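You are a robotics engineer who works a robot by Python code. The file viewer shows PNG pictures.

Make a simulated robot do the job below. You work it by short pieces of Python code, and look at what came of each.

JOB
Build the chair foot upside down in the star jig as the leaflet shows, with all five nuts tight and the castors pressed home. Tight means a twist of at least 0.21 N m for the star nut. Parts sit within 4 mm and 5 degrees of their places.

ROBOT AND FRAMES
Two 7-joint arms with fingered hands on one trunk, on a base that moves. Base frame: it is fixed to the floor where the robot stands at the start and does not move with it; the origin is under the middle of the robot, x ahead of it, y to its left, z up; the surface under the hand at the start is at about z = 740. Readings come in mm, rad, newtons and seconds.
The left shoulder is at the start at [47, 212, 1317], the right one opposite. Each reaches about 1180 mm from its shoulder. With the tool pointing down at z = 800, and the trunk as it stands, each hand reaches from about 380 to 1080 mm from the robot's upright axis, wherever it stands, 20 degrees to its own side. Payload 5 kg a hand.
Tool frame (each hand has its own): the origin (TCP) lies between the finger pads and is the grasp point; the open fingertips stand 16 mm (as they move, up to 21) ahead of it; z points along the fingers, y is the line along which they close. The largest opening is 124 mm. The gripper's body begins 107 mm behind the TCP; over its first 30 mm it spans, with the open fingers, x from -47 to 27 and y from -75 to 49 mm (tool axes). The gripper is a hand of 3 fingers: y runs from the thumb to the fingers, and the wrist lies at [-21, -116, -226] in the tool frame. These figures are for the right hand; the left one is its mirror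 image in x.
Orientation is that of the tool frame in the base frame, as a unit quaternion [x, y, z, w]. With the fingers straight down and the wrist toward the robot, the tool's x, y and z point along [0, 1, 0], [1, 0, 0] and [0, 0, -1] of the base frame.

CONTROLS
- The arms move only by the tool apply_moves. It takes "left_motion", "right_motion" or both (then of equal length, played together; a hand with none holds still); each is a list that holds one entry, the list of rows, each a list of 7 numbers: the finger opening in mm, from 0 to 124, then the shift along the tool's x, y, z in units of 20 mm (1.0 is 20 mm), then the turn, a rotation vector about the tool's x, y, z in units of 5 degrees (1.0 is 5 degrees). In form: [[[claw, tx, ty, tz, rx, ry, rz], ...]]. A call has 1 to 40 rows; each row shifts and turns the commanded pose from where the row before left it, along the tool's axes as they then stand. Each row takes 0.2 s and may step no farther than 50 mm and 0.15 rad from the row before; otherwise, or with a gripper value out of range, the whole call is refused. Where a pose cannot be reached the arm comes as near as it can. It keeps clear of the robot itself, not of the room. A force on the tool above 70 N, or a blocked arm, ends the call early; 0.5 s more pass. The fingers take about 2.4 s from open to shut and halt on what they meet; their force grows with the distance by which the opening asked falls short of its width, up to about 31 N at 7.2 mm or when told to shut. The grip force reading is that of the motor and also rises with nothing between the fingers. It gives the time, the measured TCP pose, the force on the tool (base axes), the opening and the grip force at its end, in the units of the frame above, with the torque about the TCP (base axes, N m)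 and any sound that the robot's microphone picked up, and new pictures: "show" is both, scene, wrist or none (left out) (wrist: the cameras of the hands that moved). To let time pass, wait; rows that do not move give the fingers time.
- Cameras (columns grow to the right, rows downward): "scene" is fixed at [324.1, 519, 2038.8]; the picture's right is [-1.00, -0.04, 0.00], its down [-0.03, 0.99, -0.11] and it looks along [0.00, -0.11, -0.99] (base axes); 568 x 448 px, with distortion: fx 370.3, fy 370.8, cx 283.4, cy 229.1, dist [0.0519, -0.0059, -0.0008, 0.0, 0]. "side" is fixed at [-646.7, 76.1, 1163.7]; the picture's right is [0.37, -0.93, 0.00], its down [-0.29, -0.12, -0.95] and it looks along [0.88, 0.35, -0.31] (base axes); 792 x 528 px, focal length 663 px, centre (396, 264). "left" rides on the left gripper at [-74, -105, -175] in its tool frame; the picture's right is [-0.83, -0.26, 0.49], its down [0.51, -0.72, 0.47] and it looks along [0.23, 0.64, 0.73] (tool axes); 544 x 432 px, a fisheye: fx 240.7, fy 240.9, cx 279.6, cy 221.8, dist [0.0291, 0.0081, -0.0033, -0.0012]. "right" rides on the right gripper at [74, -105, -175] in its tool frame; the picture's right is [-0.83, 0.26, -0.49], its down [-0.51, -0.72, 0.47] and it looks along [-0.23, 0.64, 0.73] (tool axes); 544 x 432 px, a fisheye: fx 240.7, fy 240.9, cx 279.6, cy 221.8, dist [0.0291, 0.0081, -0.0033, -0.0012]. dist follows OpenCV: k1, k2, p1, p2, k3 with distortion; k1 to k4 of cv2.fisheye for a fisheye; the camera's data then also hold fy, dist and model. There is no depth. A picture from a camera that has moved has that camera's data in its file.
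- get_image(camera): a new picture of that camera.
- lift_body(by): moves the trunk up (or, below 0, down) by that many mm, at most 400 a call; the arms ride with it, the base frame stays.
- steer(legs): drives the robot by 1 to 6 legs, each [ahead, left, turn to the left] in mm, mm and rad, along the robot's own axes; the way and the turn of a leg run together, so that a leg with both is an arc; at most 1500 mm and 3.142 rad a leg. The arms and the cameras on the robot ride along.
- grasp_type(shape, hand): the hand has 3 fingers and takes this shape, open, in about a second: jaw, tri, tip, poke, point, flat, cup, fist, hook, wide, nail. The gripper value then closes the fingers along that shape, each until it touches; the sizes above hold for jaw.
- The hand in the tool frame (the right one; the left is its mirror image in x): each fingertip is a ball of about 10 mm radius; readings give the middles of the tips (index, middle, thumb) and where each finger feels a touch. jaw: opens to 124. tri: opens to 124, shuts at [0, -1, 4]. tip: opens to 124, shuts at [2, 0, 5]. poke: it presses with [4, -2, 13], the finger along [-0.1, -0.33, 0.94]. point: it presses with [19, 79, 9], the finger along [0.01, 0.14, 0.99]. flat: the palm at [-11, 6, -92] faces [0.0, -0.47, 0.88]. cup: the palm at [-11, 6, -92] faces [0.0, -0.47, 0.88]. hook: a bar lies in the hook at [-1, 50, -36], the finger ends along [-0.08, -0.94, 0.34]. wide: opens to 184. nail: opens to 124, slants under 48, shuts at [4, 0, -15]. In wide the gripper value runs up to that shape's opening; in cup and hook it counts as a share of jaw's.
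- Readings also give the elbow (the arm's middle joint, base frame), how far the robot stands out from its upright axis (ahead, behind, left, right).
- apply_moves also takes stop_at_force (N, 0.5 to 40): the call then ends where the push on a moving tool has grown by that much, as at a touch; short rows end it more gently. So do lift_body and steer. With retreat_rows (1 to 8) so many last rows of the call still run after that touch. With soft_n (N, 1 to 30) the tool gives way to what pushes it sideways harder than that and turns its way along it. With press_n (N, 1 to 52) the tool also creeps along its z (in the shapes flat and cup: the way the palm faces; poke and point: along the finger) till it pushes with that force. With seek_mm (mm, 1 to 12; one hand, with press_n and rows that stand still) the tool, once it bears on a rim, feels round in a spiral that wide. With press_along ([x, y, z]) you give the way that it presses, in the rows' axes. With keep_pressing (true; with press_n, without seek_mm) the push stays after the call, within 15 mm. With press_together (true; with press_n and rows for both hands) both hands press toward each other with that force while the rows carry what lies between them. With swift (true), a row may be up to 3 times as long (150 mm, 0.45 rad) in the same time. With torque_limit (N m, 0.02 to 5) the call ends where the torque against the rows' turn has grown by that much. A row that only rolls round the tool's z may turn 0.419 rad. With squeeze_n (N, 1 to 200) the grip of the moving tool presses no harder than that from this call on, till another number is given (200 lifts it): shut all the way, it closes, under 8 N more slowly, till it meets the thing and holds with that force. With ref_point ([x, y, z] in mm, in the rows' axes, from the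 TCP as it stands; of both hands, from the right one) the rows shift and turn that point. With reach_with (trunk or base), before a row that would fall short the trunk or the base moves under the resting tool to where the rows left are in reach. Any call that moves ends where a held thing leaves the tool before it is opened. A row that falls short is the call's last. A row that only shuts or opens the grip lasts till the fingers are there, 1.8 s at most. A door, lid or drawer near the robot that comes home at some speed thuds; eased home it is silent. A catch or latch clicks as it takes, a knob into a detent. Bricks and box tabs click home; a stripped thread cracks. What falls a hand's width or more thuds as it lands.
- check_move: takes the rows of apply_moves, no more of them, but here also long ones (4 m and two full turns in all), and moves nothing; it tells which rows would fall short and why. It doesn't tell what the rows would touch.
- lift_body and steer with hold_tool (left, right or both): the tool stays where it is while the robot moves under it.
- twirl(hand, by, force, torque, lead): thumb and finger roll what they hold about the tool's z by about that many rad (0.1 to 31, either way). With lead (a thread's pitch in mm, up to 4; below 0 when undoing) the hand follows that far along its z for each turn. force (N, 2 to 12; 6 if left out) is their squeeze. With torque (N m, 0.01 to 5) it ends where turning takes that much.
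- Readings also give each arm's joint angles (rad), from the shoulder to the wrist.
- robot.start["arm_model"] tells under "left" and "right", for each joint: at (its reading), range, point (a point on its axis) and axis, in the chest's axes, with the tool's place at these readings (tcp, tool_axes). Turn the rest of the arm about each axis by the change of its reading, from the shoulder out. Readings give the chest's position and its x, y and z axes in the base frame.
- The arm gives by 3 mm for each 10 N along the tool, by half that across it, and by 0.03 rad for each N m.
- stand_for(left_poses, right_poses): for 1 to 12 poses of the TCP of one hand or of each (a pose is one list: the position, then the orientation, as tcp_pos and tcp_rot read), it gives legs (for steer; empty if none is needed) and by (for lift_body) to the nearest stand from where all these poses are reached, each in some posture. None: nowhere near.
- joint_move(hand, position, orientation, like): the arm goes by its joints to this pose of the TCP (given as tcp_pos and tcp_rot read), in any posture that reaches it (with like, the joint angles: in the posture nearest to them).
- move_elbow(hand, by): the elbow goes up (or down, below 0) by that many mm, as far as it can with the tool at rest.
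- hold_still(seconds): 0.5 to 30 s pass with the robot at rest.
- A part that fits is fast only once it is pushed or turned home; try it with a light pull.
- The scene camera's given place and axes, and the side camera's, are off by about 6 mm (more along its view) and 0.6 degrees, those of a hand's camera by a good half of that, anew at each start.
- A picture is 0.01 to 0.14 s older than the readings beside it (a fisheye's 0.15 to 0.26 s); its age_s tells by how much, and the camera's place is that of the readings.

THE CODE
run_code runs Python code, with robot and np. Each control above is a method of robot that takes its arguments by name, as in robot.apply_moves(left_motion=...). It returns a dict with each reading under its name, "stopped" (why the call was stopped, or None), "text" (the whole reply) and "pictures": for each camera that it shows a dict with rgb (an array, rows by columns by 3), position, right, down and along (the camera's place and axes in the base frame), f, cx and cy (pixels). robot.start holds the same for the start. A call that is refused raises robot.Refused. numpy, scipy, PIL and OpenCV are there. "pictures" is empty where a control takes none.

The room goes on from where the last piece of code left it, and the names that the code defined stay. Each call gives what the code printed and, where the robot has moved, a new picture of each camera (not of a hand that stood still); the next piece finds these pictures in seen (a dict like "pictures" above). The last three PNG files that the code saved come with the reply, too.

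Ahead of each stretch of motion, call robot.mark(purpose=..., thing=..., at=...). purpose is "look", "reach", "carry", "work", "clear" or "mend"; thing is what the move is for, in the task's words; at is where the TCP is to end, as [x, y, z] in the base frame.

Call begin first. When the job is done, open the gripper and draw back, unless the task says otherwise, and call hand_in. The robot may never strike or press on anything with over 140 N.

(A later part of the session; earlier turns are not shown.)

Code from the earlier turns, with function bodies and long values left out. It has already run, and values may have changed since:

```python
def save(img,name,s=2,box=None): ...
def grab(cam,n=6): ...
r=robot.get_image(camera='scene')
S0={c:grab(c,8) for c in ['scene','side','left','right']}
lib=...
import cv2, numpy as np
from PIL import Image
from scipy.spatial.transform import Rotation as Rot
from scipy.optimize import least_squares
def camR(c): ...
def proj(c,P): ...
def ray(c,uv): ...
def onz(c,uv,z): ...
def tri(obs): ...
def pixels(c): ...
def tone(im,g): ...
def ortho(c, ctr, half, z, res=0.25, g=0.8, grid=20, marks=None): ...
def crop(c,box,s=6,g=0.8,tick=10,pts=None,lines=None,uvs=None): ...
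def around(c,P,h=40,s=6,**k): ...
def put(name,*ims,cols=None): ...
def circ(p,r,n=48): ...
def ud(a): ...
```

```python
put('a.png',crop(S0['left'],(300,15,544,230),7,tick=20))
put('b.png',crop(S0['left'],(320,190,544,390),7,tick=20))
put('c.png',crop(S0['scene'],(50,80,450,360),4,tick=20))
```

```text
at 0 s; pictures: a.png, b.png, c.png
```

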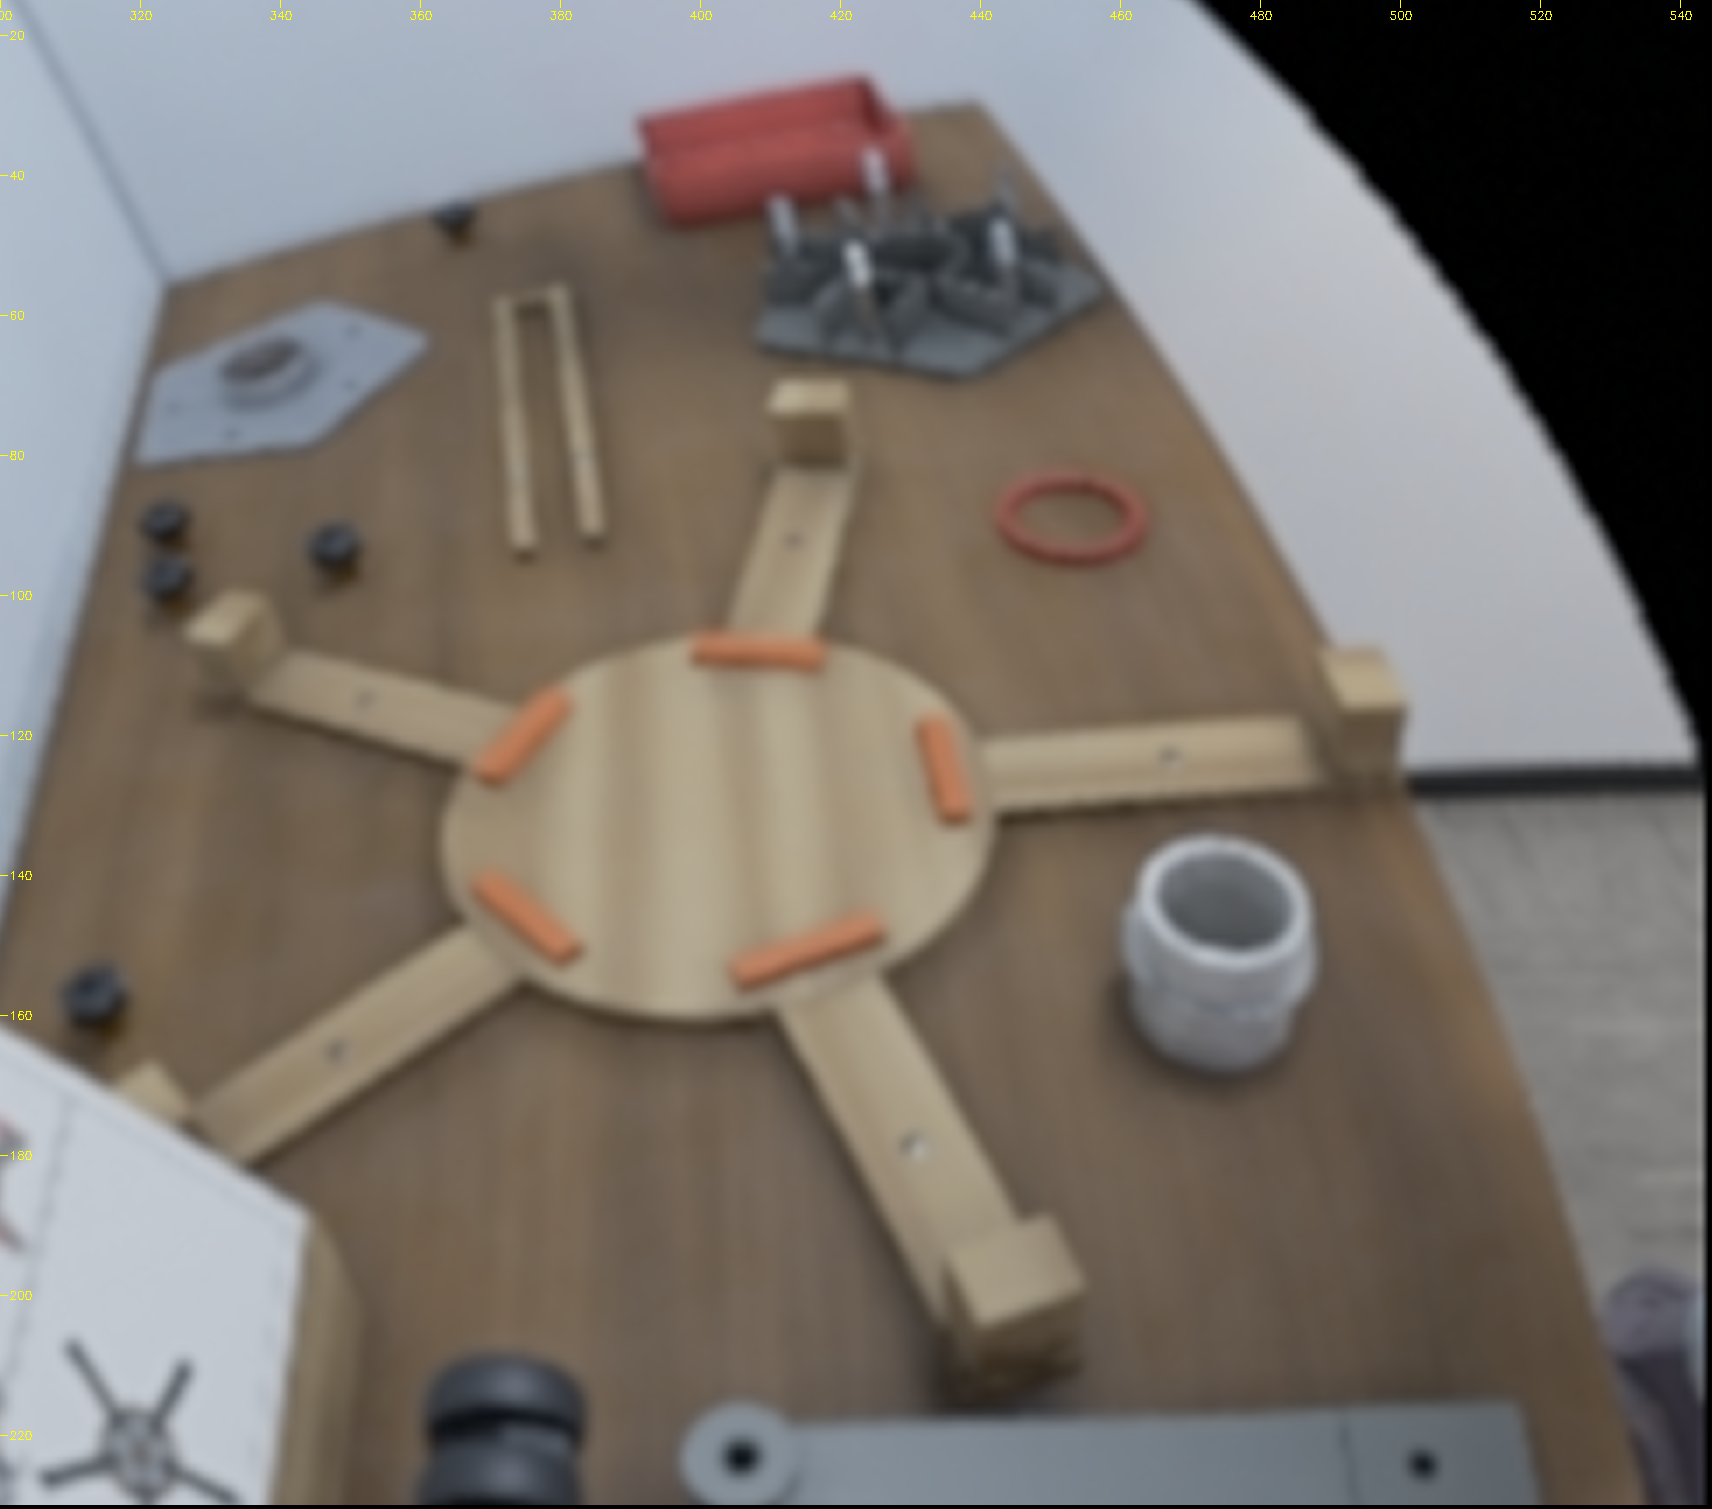

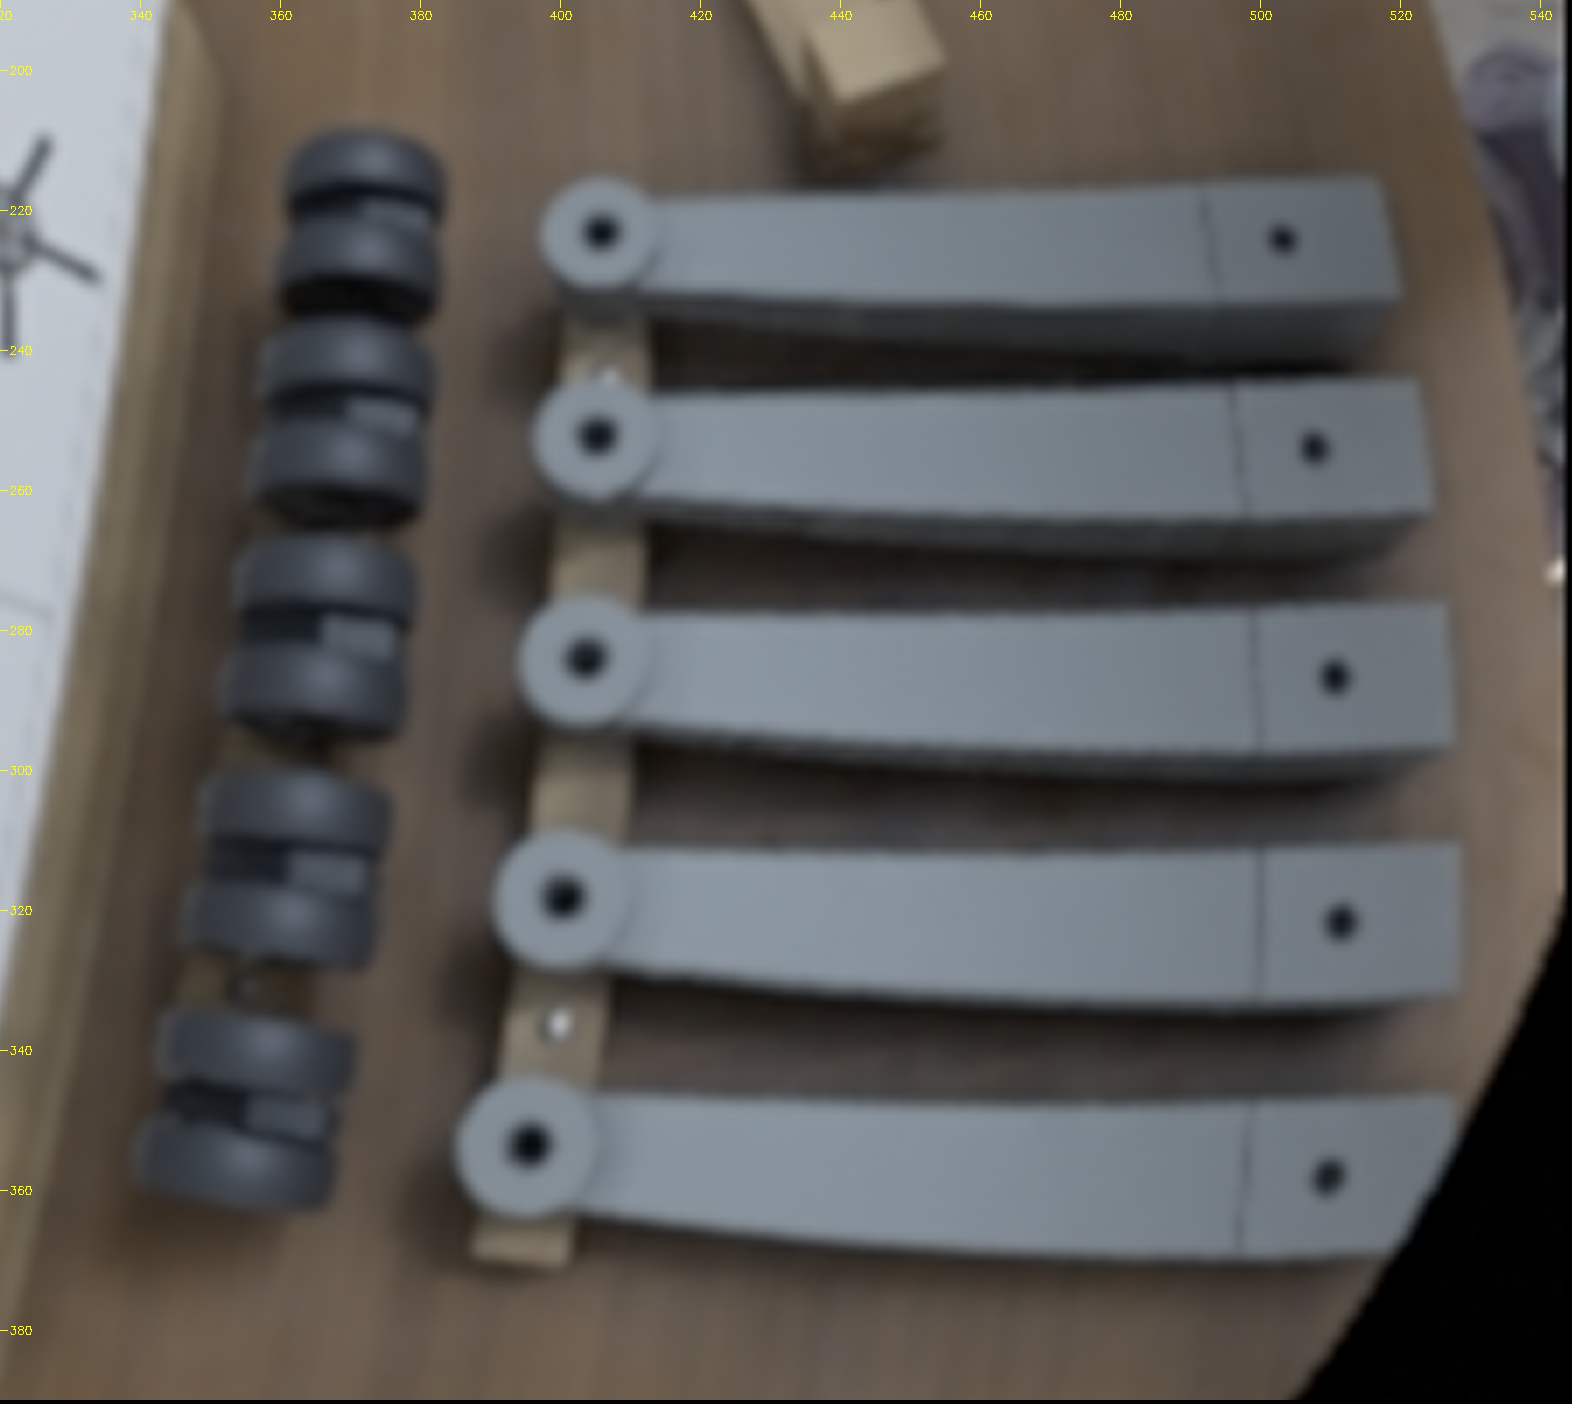

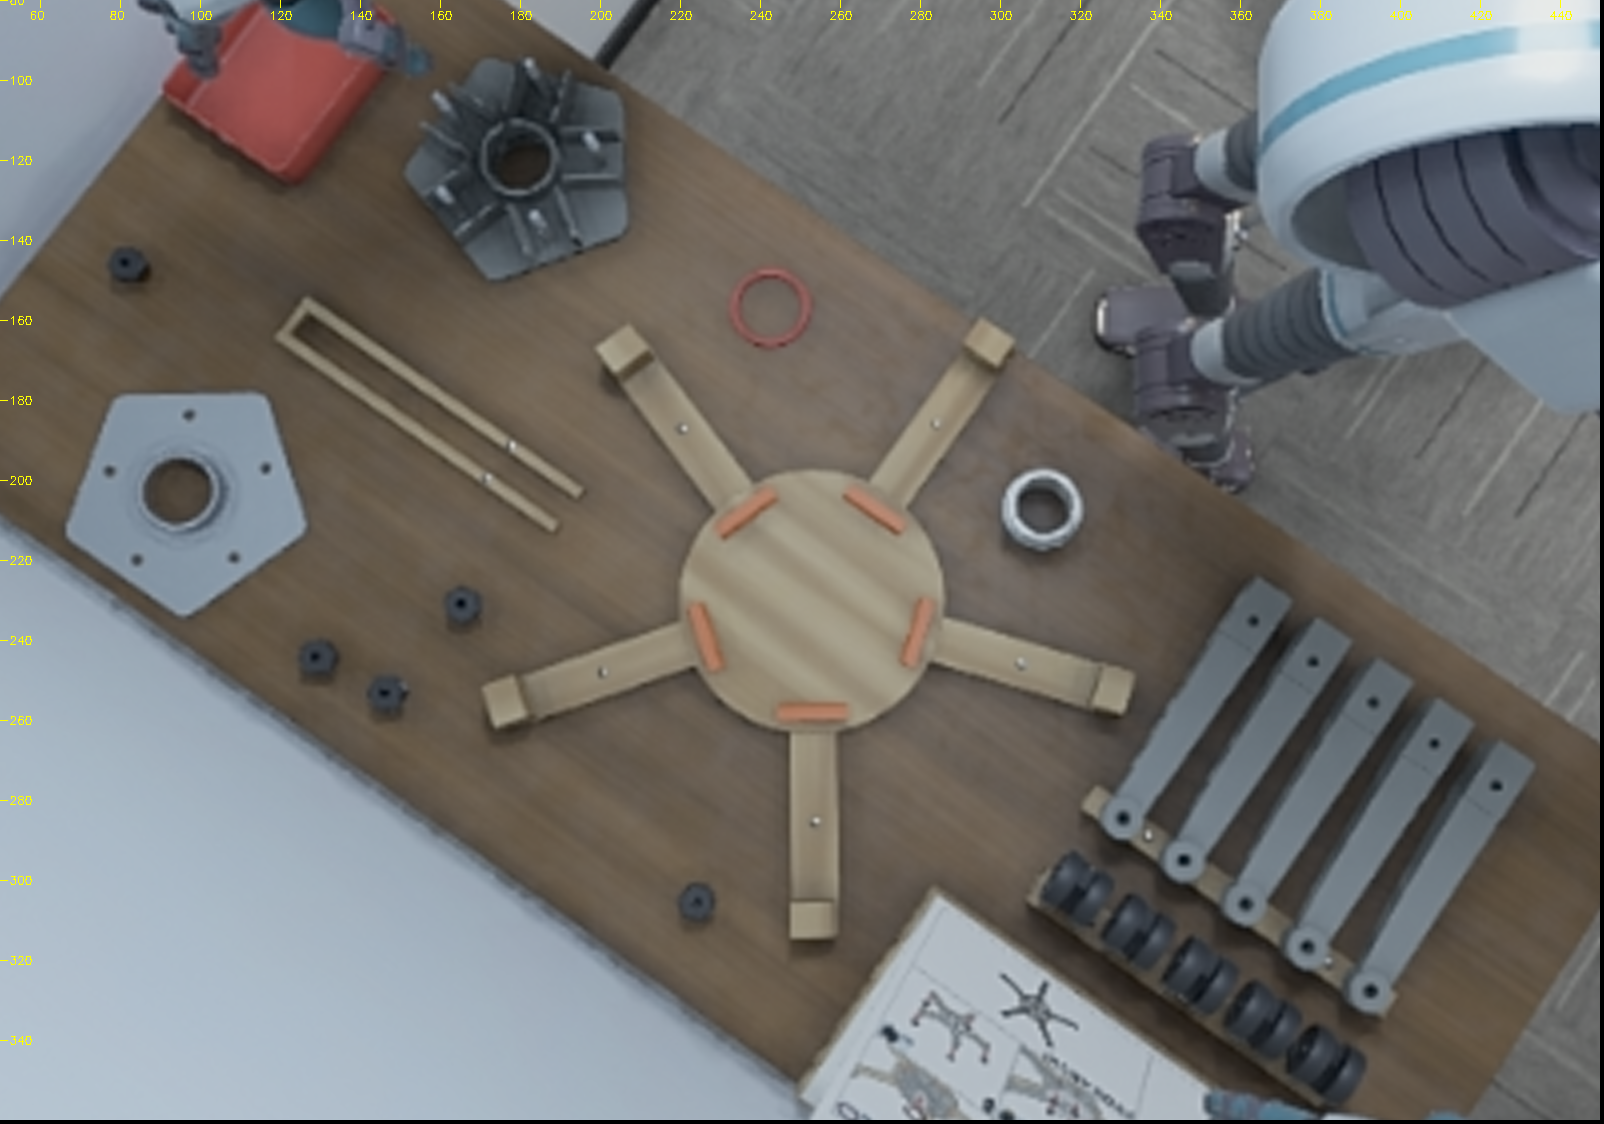

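```python
lib2 = r'''
IM={}; OBS={}; DEL={k:np.zeros(6) for k in ['scene','side','left','right']}; PT={}
def fix(c,d=None,name=None):
    d=DEL[name or c['cam']] if d is None else d
    raw=c.get('raw',c); R=camR(raw); o=dict(c); o['raw']=raw
    o['position']=raw['position']+R@d[:3]; R2=R@Rot.from_rotvec(d[3:]).as_matrix()
    o['right'],o['down'],o['along']=R2.T
    return o
def C(i): return fix(IM[i])
def blob(c,uv,r=3,sign=-1):
    g=pixels(c).mean(2); uv=np.array(uv,float)
    for it in range(4):
        o=np.arange(-r*1.5,r*1.5+.01,0.25); U,V=np.meshgrid(uv[0]+o,uv[1]+o)
        v=cv2.remap(g,U.astype(np.float32),V.astype(np.float32),cv2.INTER_LINEAR)*sign
        rr=np.hypot(U-uv[0],V-uv[1]); bg=np.median(v[(rr>r*.9)&(rr<r*1.2)]); pk=v[rr<r*.7].max()
        w=np.clip(v-(bg+0.35*(pk-bg)),0,None)*(rr<r)
        uv=np.array([(w*U).sum(),(w*V).sum()])/w.sum()
    return uv
def addobs(i,org,s,d,dark=None,sig=0.4):
    for k,v in d.items():
        uv=np.array(org)+np.array(v)/s
        if dark:
            u2=blob(IM[i],uv,dark)
            if np.linalg.norm(u2-uv)<1.0: uv=u2
            else: print('no blob',i,k,uv,u2)
        OBS[(i,k)]=(uv,sig)
EXTRA=[]
def BA(show=1.0):
    names=sorted({k for i,k in OBS if sum(1 for a,b in OBS if b==k)>1}); cams=list(DEL)
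    for k in names:
        if k not in PT: PT[k]=tri([(C(i),OBS[(i,kk)][0]) for i,kk in OBS if kk==k])[0]
    ims=sorted({i for i,k in OBS}); hims=[i for i in ims if IM[i]['cam'] in('left','right')]
    idx={k:j for j,k in enumerate(names)}
    G={i:[k for ii,k in OBS if ii==i and k in idx] for i in ims}
    x0=np.concatenate([np.concatenate([DEL[c] for c in cams]),np.zeros(6*len(hims)),np.concatenate([PT[k] for k in names])]); n0=24+6*len(hims)
    def f(x,rep=False):
        D={c:x[6*j:6*j+6] for j,c in enumerate(cams)}; X=x[n0:].reshape(-1,3); r=[]
        for i in ims:
            if not G[i]: continue
            d=D[IM[i]['cam']]
            if i in hims:
                e=x[24+6*hims.index(i):30+6*hims.index(i)]; d=d+e; r.append(e/np.array([.25]*3+[.0008]*3))
            e=proj(fix(IM[i],d),X[[idx[k] for k in G[i]]])-np.array([OBS[(i,k)][0] for k in G[i]])
            if rep:
                print(i,len(e),'rms %.2f'%np.sqrt((e**2).mean()),[(k,np.round(v,1).tolist()) for k,v in zip(G[i],e) if np.abs(v).max()>show])
            e=e/np.array([OBS[(i,k)][1] for k in G[i]])[:,None]
            r.append((e/(1+(e/2.5)**2)**.25).ravel())
        for c in cams:
            s=1 if c in('scene','side') else .55
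            r.append(D[c]/(s*np.array([4,4,7,.007,.007,.007])))
        Pn={k:X[idx[k]] for k in names}
        for g in EXTRA: r.append(np.atleast_1d(g(Pn,D)).ravel())
        return np.concatenate(r)
    s=least_squares(f,x0,x_scale='jac'); x=s.x; f(x,True)
    sd=np.sqrt(np.diag(np.linalg.inv(s.jac.T@s.jac)))
    for j,c in enumerate(cams):
        DEL[c]=x[6*j:6*j+6]; print(c,DEL[c][:3],np.degrees(DEL[c][3:]),'+-',sd[6*j:6*j+3],np.degrees(sd[6*j+3:6*j+6]))
    for k in names: PT[k]=x[n0:].reshape(-1,3)[idx[k]]
    return {k:sd[n0:].reshape(-1,3)[idx[k]] for k in names}
'''
open('lib2.py','w').write(lib2); exec(lib2)
for k in S0: S0[k]['cam']=k; IM[k+'0']=S0[k]
addobs('scene0',(50,80),4,dict(J0=(815,822),J1=(603,672),J2=(683,428),J3=(936,423),J4=(1021,664),Ua=(512,445),Ub=(488,479),ring=(770,308),bush=(1043,506),Rb=(1328,960)),sig=.5)
addobs('scene0',(50,80),4,dict(L0h=(1253,621),L1h=(1313,661),L2h=(1373,702),L3h=(1434,743),L4h=(1496,785),L0c=(1123,818),L1c=(1184,860),L2c=(1245,903),L3c=(1307,946),L4c=(1370,991),Pa=(189,414),Pb=(265,468),Pc=(234,557),Pd=(136,559),Pe=(109,471),N0=(697,902),N1=(461,603),N2=(384,692),N3=(315,657),N4=(124,262)),dark=2.6,sig=.25)
addobs('side0',(90,190),5,dict(J0=(1370,444),J4=(1547,668),Rb=(366,842),N0=(1316,314)),sig=.6)
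addobs('side0',(90,190),5,dict(L0h=(1418,866),L1h=(1215,930),L2h=(995,998),L3h=(756,1073),L4h=(496,1154),L0c=(1056,568),L1c=(871,611),L2c=(675,658),L3c=(465,709),L4c=(236,762)),dark=5,sig=.25)
addobs('side0',(420,190),6,dict(J1=(212,408),J2=(820,539),J3=(729,807),Ua=(831,402),Ub=(752,378),Pa=(980,228),Pb=(846,258),Pc=(654,228),Pd=(682,180),N1=(452,290),N2=(292,232),N3=(404,202),N4=(1320,172),ring=(1180,686),bush=(360,748)),sig=.5)
addobs('right0',(0,130),5,dict(J2=(296,1208),Ua=(448,815),Ub=(412,724)),sig=.4)
addobs('right0',(0,130),5,dict(Pa=(860,313),Pb=(695,366),Pc=(586,245),Pd=(687,136),Pe=(843,177),N1=(202,521),N2=(180,311),N3=(319,245),N4=(1150,348)),dark=3,sig=.25)
addobs('left0',(300,15),7,dict(J0=(337,1050),J1=(364,698),J2=(794,540),J3=(1171,757),J4=(915,1145),Pa=(353,330),Pb=(350,384),Pc=(232,434),ring=(1072,517),bush=(1226,900)),sig=.5)
addobs('left0',(320,190),7,dict(L0c=(601,231),L1c=(597,435),L2c=(586,658),L3c=(563,897),L4c=(529,1144),L0h=(1283,239),L1h=(1314,447),L2h=(1335,677),L3h=(1341,921),L4h=(1328,1177)),dark=5,sig=.25)
addobs('left0',(320,190),7,dict(Rb=(558,1024)),sig=.5)
def level(keys,s=.3):
    def g(P,D):
        z=np.array([P[k][2] for k in keys]); return (z-z.mean())/s
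    return g
EXTRA[:]=[level(['J%d'%i for i in range(5)]),level(['L%dh'%i for i in range(5)]),level(['L%dc'%i for i in range(5)]),level(['N%d'%i for i in range(5)]),level(['P'+c for c in 'abcde'])]
sd=BA(.7)
for k in PT: print(k,PT[k],sd[k])
```

```text
no blob side0 L0c [301.2 303.6] [301.51 308.37]
left0 21 rms 0.12 []
right0 12 rms 0.04 []
scene0 30 rms 0.12 []
side0 29 rms 0.11 []
scene [ 1.2  -1.52  8.11] [0.12 0.21 0.16] +- [3.06 3.33 3.4 ] [0.16 0.14 0.12]
side [ 0.85 -0.08 -6.81] [ 0.07 -0.23 -0.07] +- [2.5  2.65 3.7 ] [0.11 0.12 0.1 ]
left [-0.1   0.26  1.53] [-0.    0.13  0.08] +- [1.75 1.82 2.49] [0.11 0.15 0.13]
right [ 0.07 -1.29 -1.3 ] [ 0.09 -0.04  0.1 ] +- [1.95 1.9  2.79] [0.17 0.19 0.14]
J0 [418.99 568.8  750.34] [2.64 2.06 2.92]
J1 [606.75 446.91 750.35] [3.05 2.09 2.92]
J2 [548.33 230.82 750.34] [2.75 2.02 2.91]
J3 [325.51 219.08 750.33] [2.46 2.02 2.91]
J4 [245.18 428.02 750.34] [2.3  1.88 2.91]
L0c [161.59 554.94 796.1 ] [2.13 1.78 2.73]
L0h [ 51.85 387.09 778.92] [2.14 1.77 2.69]
L1c [111.15 587.7  795.87] [2.13 1.81 2.73]
L1h [  1.54 419.87 778.86] [2.18 1.78 2.69]
L2c [ 60.64 620.61 795.94] [2.17 1.86 2.73]
L2h [-48.85 452.59 778.86] [2.24 1.8  2.69]
L3c [ 10.28 653.34 796.03] [2.22 1.92 2.73]
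L3h [-99.33 485.22 778.87] [2.31 1.83 2.69]
L4c [-40.08 685.92 796.05] [2.29 2.   2.73]
L4h [-149.8   517.99  778.88] [2.41 1.88 2.69]
N0 [512.76 636.19 766.47] [2.63 2.15 3.13]
N1 [726.46 392.58 766.5 ] [3.07 2.07 3.13]
N2 [785.4  470.04 766.42] [3.28 2.2  3.13]
N3 [845.43 441.41 766.44] [3.48 2.24 3.14]
N4 [1032.07  106.38  766.46] [4.3  2.66 3.14]
Pa [978.79 232.81 743.27] [4.03 2.41 3.31]
Pb [909.61 277.27 743.31] [3.72 2.3  3.3 ]
Pc [930.52 356.84 743.27] [3.82 2.32 3.3 ]
Pd [1012.33  361.32  743.27] [4.19 2.44 3.31]
Pe [1042.09  284.59  743.28] [4.34 2.48 3.31]
Rb [-15.07 668.56 764.65] [2.36 2.08 2.96]
Ua [696.99 250.05 749.1 ] [3.01 2.13 3.18]
Ub [716.93 280.69 748.46] [3.07 2.14 3.21]
bush [232.32 295.44 791.07] [2.33 1.89 2.81]
ring [476.96 117.   743.66] [2.88 2.25 3.07]
at 0 s; pictures: none, as the robot has not moved
```

```python
def pent(P):
    P=np.array(P); c=P.mean(0); z=(P[:,0]-c[0])+1j*(P[:,1]-c[1]); a=np.degrees(np.angle((z**5).sum())/5)
    return c,np.abs(z),a,np.degrees(np.angle(z))
print('jig',pent([PT['J%d'%i] for i in range(5)]))
print('plate',pent([PT['P'+c] for c in 'abcde']))
for i in range(5):
    d=PT['L%dc'%i]-PT['L%dh'%i]; print(np.hypot(*d[:2]),np.degrees(np.arctan2(d[1],d[0])))
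sc,si,le,ri=[C(k+'0') for k in ['scene','side','left','right']]
# stud tops
st={'a':[(ri,(140+345/9,285+659/9)),(sc,(50+536/4,80+215/4)),(si,(620+(1066-804)/7,200+309/7))],
    'b':[(ri,(140+609/9,285+304/9)),(sc,(50+443/4,80+193/4)),(si,(620+(1141-804)/7,200+240/7))],
    'c':[(ri,(140+634/9,285+1025/9)),(sc,(50+590/4,80+141/4)),(si,(620+(1350-804)/7,200+378/7))]}
for k in st: print(k,tri(st[k]))
put('a.png',ortho(ri,(708,0),120,746,res=0.2,g=.6,grid=10))
jc=pent([PT['J%d'%i] for i in range(5)])[0]
put('b.png',ortho(sc,jc,130,755,res=0.3,grid=10),ortho(le,jc,130,755,res=0.3,grid=10))
put('c.png',ortho(ri,(975,302),120,743.3,res=0.3,grid=10),ortho(sc,(975,302),120,743.3,res=0.3,grid=10))
```

```text
jig (array([428.95, 378.73, 750.34]), array([190.33, 190.42, 190.07, 190.23, 190.27]), np.float64(20.98655595903651), array([  93.  ,   20.98,  -51.09, -122.94,  164.98]))
plate (array([974.67, 302.56, 743.28]), array([69.88, 69.81, 69.96, 69.79, 69.78]), np.float64(-14.768539113789), array([ -86.62, -158.75,  129.12,   57.34,  -14.93]))
200.54623688593904 56.82336270037047
200.45097937902833 56.85110886120067
200.5458493367425 56.91146167531978
200.69696220148526 56.89617342678745
200.59810731026025 56.84007974165166
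a (array([671.96,  62.99, 804.58]), [array([0.2, 0.2]), array([-0.,  0.]), array([-0.2,  0. ])])
b (array([752.03,  45.38, 804.9 ]), [array([-0.4,  0.2]), array([-0.3, -0.5]), array([-0.6,  0.2])])
c (array([629.93,  -6.66, 804.36]), [array([-0.7, -0.3]), array([-0.1, -0.8]), array([-0.8,  0.3])])
at 0 s; pictures: a.png, b.png, c.png
```

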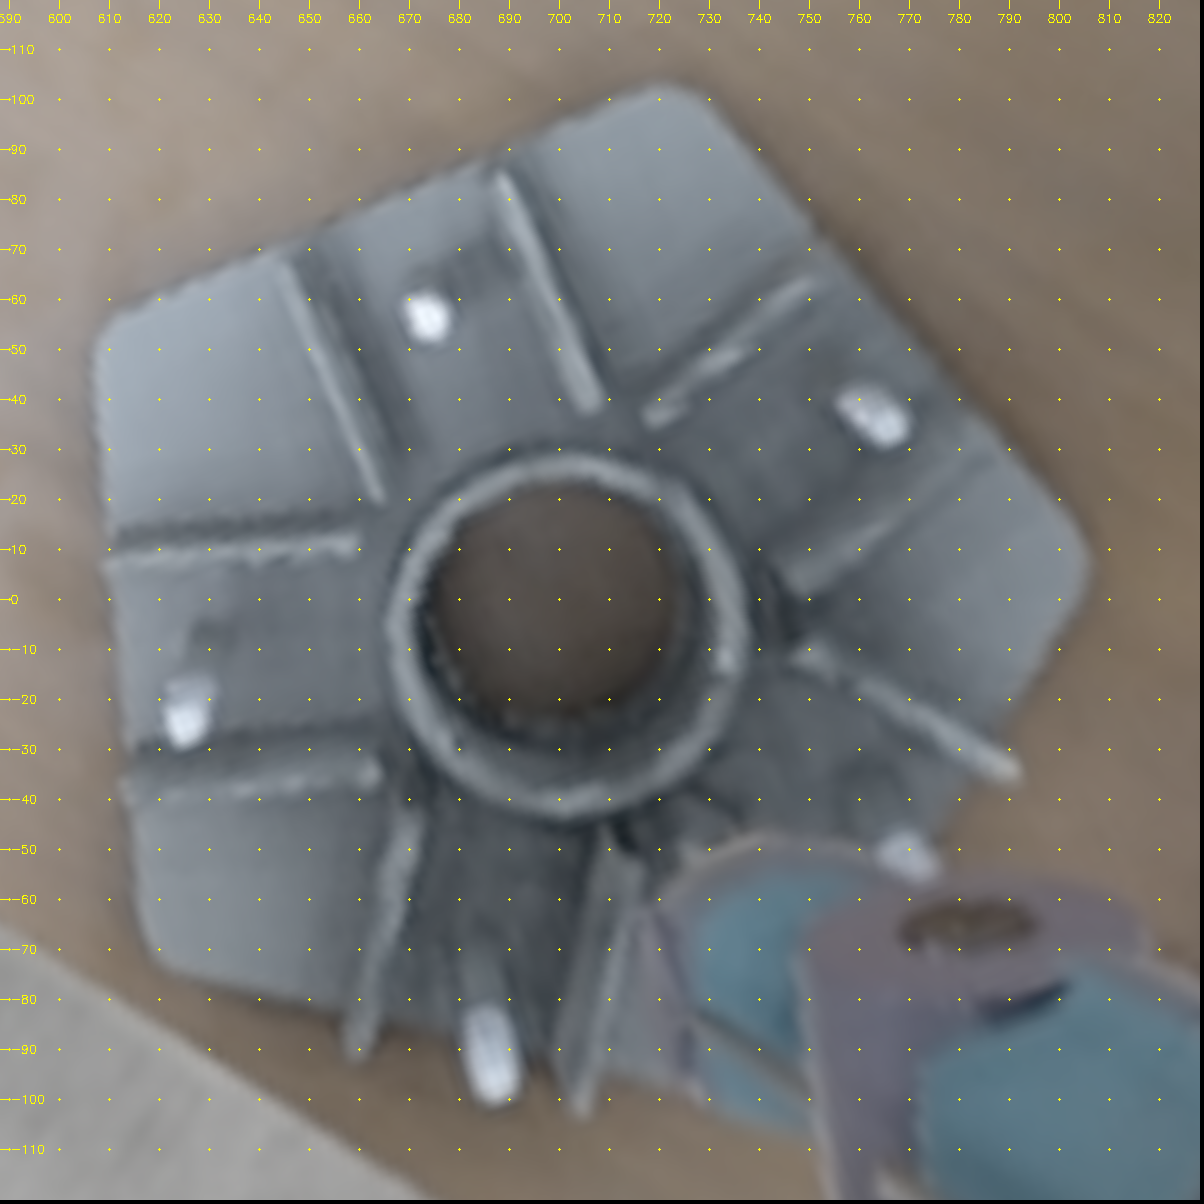

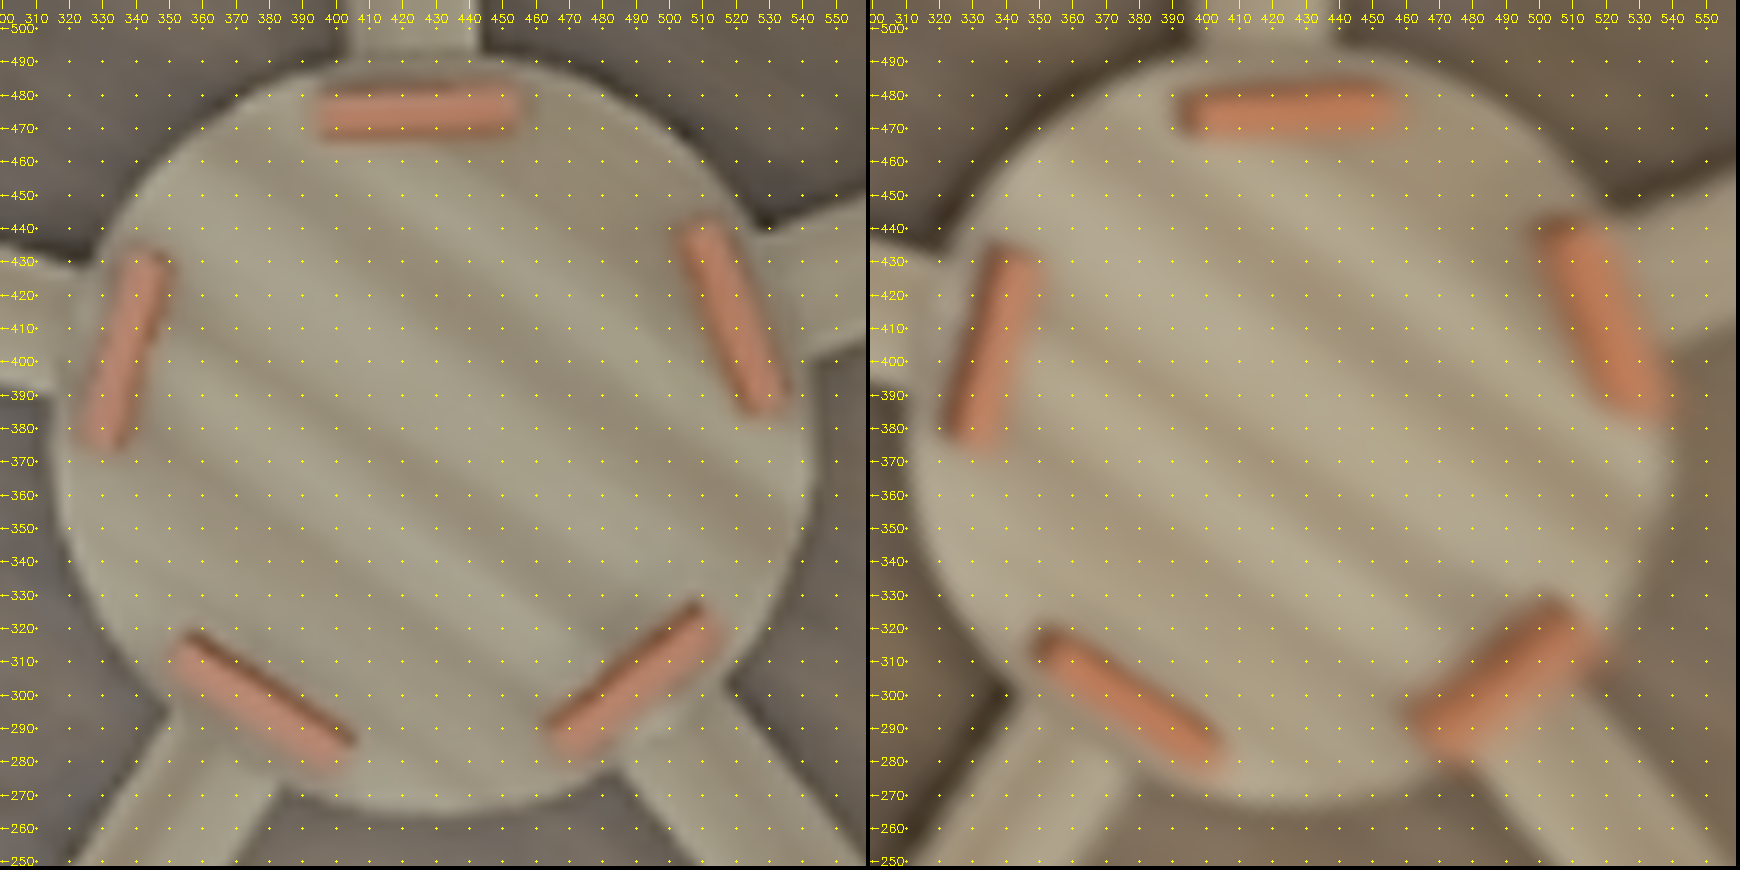

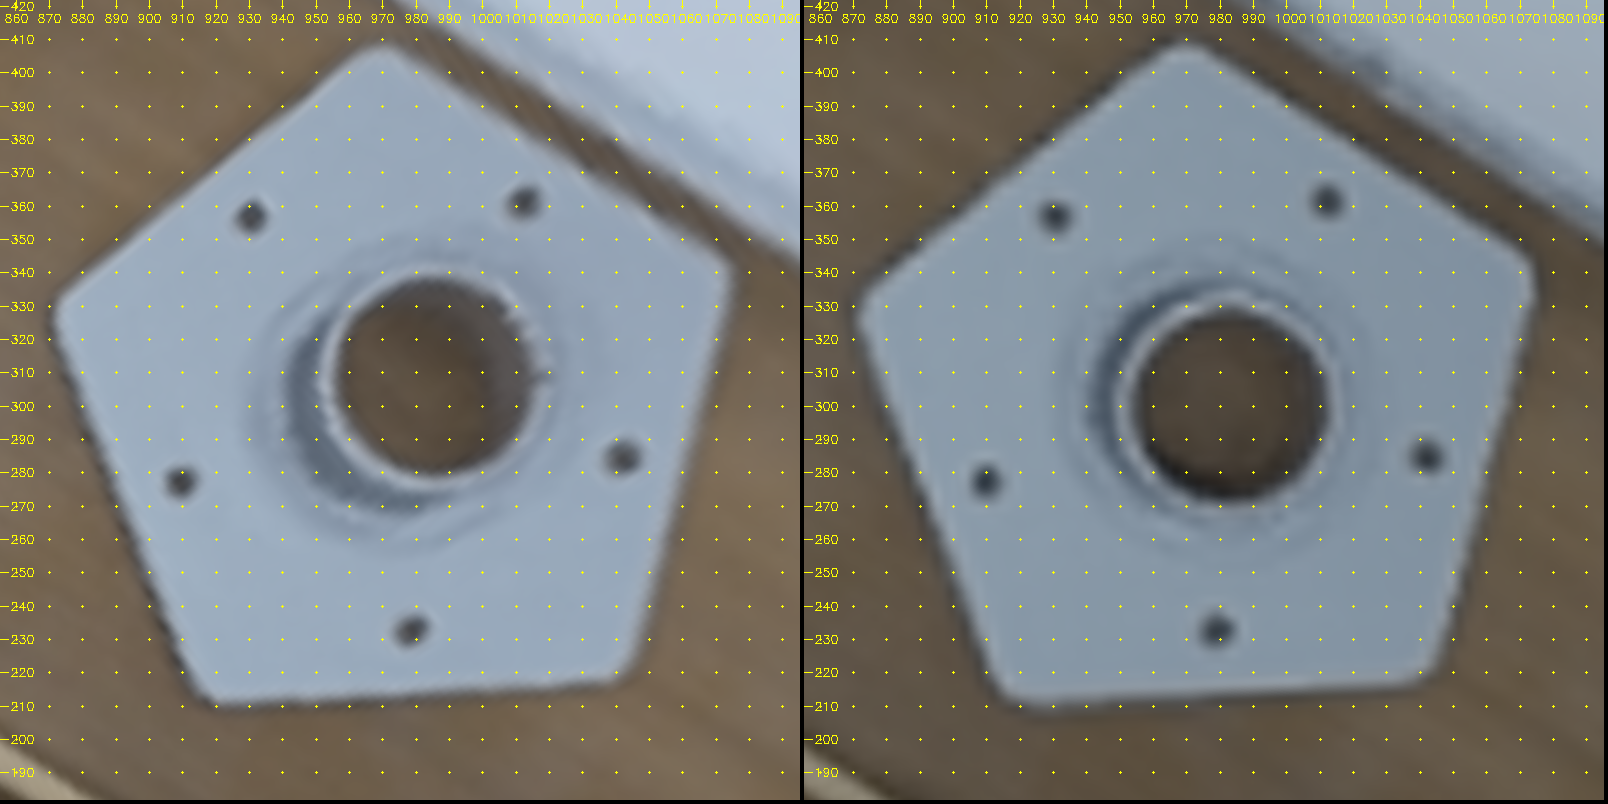

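```python
lib3 = r'''
from scipy.spatial.transform import Slerp
AM=robot.start['arm_model']
ST=dict(robot.start); LOG=[]
def upd(r):
    for k,v in r.items():
        if k not in('pictures',): ST[k]=v
    LOG.append({k:v for k,v in r.items() if k!='pictures'}); return r
def Rdown(yaw):
    y=ud(yaw); z=np.array([0,0,-1.]); return np.array([np.cross(y,z),y,z]).T
def pose(h): return np.array(ST[h+'_tcp_pos'],float),Rot.from_quat(ST[h+'_tcp_rot']).as_matrix()
def yawof(R): return np.degrees(np.arctan2(R[1,1],R[0,1]))
def chest(): return np.array(ST['chest position'],float),np.array(ST['chest axes'],float).T
def fk(h,q,full=False):
    m=AM[h]; R=np.eye(3); t=np.zeros(3); pts=[]; axs=[]
    for j in range(7):
        a=np.array(m['axis'][j]); a=a/np.linalg.norm(a); p=np.array(m['point'][j])
        pts.append(R@p+t); axs.append(R@a)
        Rj=Rot.from_rotvec(a*(q[j]-m['at'][j])).as_matrix(); t=R@(p-Rj@p)+t; R=R@Rj
    cp,cR=chest(); P=cp+cR@(R@np.array(m['tcp'])+t); RR=cR@R@np.array(m['tool_axes']).T
    if full: return P,RR,np.array(pts)@cR.T+cp,np.array(axs)@cR.T
    return P,RR
def ik(h,p,R,q0,it=60,mar=0.05,mid=0.02):
    rg=np.array(AM[h]['range']); lo=rg[:,0]+mar; hi=rg[:,1]-mar; q=np.clip(np.array(q0,float),lo,hi)
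    for i in range(it):
        P,RR,pts,axs=fk(h,q,True)
        e=np.r_[(p-P)/300,Rot.from_matrix(R@RR.T).as_rotvec()]
        J=np.vstack([np.cross(axs,P-pts).T/300,axs.T])
        act=np.ones(7)
        for k in range(3):
            Ja=J*act; Ji=Ja.T@np.linalg.inv(Ja@Ja.T+1e-4*np.eye(6))
            u=(q-(lo+hi)/2)/((hi-lo)/2)
            dq=Ji@e+act*((np.eye(7)-Ji@Ja)@(-mid*u**5*5))*(i<it-10)
            bad=((q+dq>hi)|(q+dq<lo))&(act>0)
            if not bad.any(): break
            act[bad]=0
        dq*=min(1,0.3/(np.abs(dq).max()+1e-9)); q=np.clip(q+dq,lo,hi)
    P,RR=fk(h,q); return q,np.linalg.norm(P-p),np.degrees(Rot.from_matrix(R@RR.T).magnitude())
def rows_from(p0,R0,poses,gaps):
    rows=[]
    for (p,R),g in zip(poses,gaps):
        d=R0.T@(p-p0)/20; w=np.degrees(Rot.from_matrix(R0.T@R).as_rotvec())/5
        rows.append([float(g)]+[float(x) for x in d]+[float(x) for x in w]); p0,R0=p,R
    return rows
def chk(h,wps,start=None,gap=60):
    # wps: (pos,yaw) long rows
    p0,R0=start or pose(h); poses=[]; y0=yawof(R0); pp=p0
    for p,y in wps:
        n=max(1,int(np.ceil(abs(y-y0)/80)))
        for k in range(1,n+1): poses.append((pp+(np.array(p,float)-pp)*k/n,Rdown(y0+(y-y0)*k/n)))
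        y0=y; pp=np.array(p,float)
    r=robot.check_move(**{h+'_motion':[rows_from(p0,R0,poses,[gap]*len(poses))]})
    return r['text']
'''
open('lib3.py','w').write(lib3); exec(lib3)
for h in ['left','right']:
    P,R,pts,axs=fk(h,ST[h+'_joint angles'],True); print(P,pose(h)[0],pts[3])
JC=np.array([429,378.7,0])
def scan(h,p,y0=0,q0=None):
    p=np.array(p,float); q,e1,e2=ik(h,p,Rdown(y0),q0 or ST[h+'_joint angles'],120); out=[]
    if e1>2: return 'no',e1
    for s in(-1,1):
        qq=q; y=y0
        while abs(y-y0)<300:
            q2,e1,e2=ik(h,p,Rdown(y+10*s),qq,25)
            if e1>2 or e2>1: break
            y+=10*s; qq=q2
        out.append(y)
    return out
for nm,p in [('L0',(95,452,770)),('L4',(-107,583,770)),('bush',(232,295,790)),('jc',(429,379,800))]+[('leg%d'%t,JC+145*ud(t)+[0,0,800]) for t in (93,21,-51,-123,165)]:
    print(nm,scan('left',p,0),scan('right',p,60))
```

```text
[  57.9   732.14 1058.15] [  58.4  732.1 1058. ] [-321.32  440.62 1113.26]
[ 767.21   41.01 1034.62] [ 768.2   40.6 1035.2] [ 417.45 -268.48 1018.64]
L0 [-220, 30] [10, 150]
L4 [-150, 160] ('no', np.float64(66.86343448993274))
bush ('no', np.float64(170.3041571393574)) [-40, 240]
jc [-230, 120] [-20, 180]
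leg93 [-200, 270] [50, 100]
leg21 [-200, 80] [0, 130]
leg-51 ('no', np.float64(109.44505945342631)) [-40, 250]
leg-123 ('no', np.float64(181.48267563886154)) [-40, 280]
leg165 ('no', np.float64(108.60651274372212)) [0, 170]
at 0 s; pictures: none, as the robot has not moved
```

```python
print(chk('right',[((735,5,850),7),((735,5,762),7),((735,5,850),7),((450,410,850),59),((450,410,772),59)]))
print(chk('left',[((232,295,880),-33),((232,295,785),-33),((232,295,900),-33),((429,379,900),-33),((429,379,800),-33)]))
for y in (-123,-78,-33,12,57):
    print(y,chk('left',[((232,295,785),y)]))
rng=np.random.default_rng(0)
def postures(h,p,y,n=12):
    rg=np.array(AM[h]['range']); out=[]
    for i in range(n):
        q,e1,e2=ik(h,np.array(p,float),Rdown(y),rng.uniform(rg[:,0],rg[:,1]),60)
        if e1<1 and e2<.5 and not any(np.abs(q-o).max()<.4 for o in out): out.append(q)
    return out
for nm,p,ys in [('L0',(95,452,770),(-33,147)),('L4',(-107,583,770),(-33,147))]+[('leg%d'%t,JC+145*ud(t)+[0,0,800],(t-90,t+90)) for t in (93,21,-51,-123,165)]:
    for y in ys:
        print(nm,y)
        for q in postures('left',p,y,8): print('    ',q,fk('left',q,True)[2][3])
```

```text
every row is in reach
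right fingertips at the last pose, as now bent (base frame): [[478.0, 476.0, 768.0], [500.0, 464.0, 767.0], [412.0, 349.0, 770.0]]
left hand would fall short: row 1, 2, 3, 4 (row 1: joint 4 at its end (1 is at the shoulder); short by 211.0 mm and 0.244 rad; another posture of the arm reaches the last pose; with reach_with the robot looks for a place from which the rows are in reach)
left fingertips at the last pose, as now bent (base frame): [[484.0, 333.0, 795.0], [498.0, 354.0, 794.0], [369.0, 418.0, 797.0]]
-123 every row is in reach
left fingertips at the last pose, as now bent (base frame): [[186.0, 240.0, 780.0], [207.0, 227.0, 779.0], [272.0, 355.0, 782.0]]
-78 every row is in reach
left fingertips at the last pose, as now bent (base frame): [[239.0, 224.0, 780.0], [263.0, 229.0, 779.0], [217.0, 365.0, 782.0]]
-33 every row is in reach
left fingertips at the last pose, as now bent (base frame): [[287.0, 249.0, 780.0], [301.0, 270.0, 779.0], [172.0, 334.0, 782.0]]
12 left hand would fall short: row 1 (row 1: joint 4 at its end (1 is at the shoulder); short by 266.0 mm and 0.105 rad; the last pose is in reach with the trunk moved by 50.0 mm; with reach_with the robot looks for a place from which the rows are in reach)
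left fingertips at the last pose, as now bent (base frame): [[304.0, 301.0, 780.0], [298.0, 325.0, 779.0], [162.0, 280.0, 782.0]]
57 left hand would fall short: row 1 (row 1: joint 4 at its end (1 is at the shoulder); short by 327.0 mm and 0.593 rad; the last pose is in reach with the trunk moved by 50.0 mm; with reach_with the robot looks for a place from which the rows are in reach)
left fingertips at the last pose, as now bent (base frame): [[279.0, 350.0, 780.0], [258.0, 363.0, 779.0], [193.0, 234.0, 782.0]]
L0 -33
     [-0.71  0.09  0.86  2.26 -1.77  1.24  1.88] [-350.17  282.29 1058.94]
L0 147
L4 -33
     [ 2.35  1.39  1.98  1.87 -1.81 -1.26  2.62] [ 100.06  688.71 1327.42]
L4 147
     [ 2.48  1.27  2.22  2.31  0.33 -0.83 -2.17] [ 154.75  677.45 1362.16]
     [ 0.47  1.81 -1.87  2.31 -2.69  0.95  0.6 ] [  25.83  684.86 1396.24]
leg93 3
     [ 1.03  1.7  -1.55  2.13  0.17 -0.47  1.47] [  30.72  691.01 1338.64]
leg93 183
     [ 1.79 -0.25  2.09  1.76  1.1   1.19 -1.23] [ 513.53  125.11 1246.73]
leg21 -69
     [ 1.31  1.33 -1.5   1.69 -1.09  0.73  1.9 ] [ 172.77  667.74 1236.65]
     [ 0.39  0.85 -0.04  1.69  1.43 -1.38 -1.12] [ 100.94  569.44 1002.9 ]
leg21 111
     [ 0.65 -0.27  0.49  1.82  2.08  1.76 -1.97] [224.64  98.84 887.21]
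leg-51 -141
     [ 1.54  0.98 -1.72  1.72 -1.18  1.3   1.26] [ 321.9   589.79 1208.96]
     [ 1.11  0.95 -1.14  1.72  1.74 -1.55 -1.81] [ 274.29  580.73 1111.9 ]
leg-51 39
     [ 0.19  0.11 -0.07  2.23 -0.34 -1.6   0.69] [ 16.8  261.57 842.13]
leg-123 -213
leg-123 -33
leg165 75
leg165 255
     [ 1.31  1.64 -1.76  2.11  1.99 -0.85 -1.78] [  45.99  691.66 1310.99]
     [ 1.84 -0.08  2.26  2.11 -1.59 -1.49  2.43] [ 524.14  200.78 1267.93]
     [ 0.26  1.67 -0.76  2.11  2.08 -0.77 -1.83] [  74.65  690.51 1338.38]
at 0 s; pictures: scene, side
```

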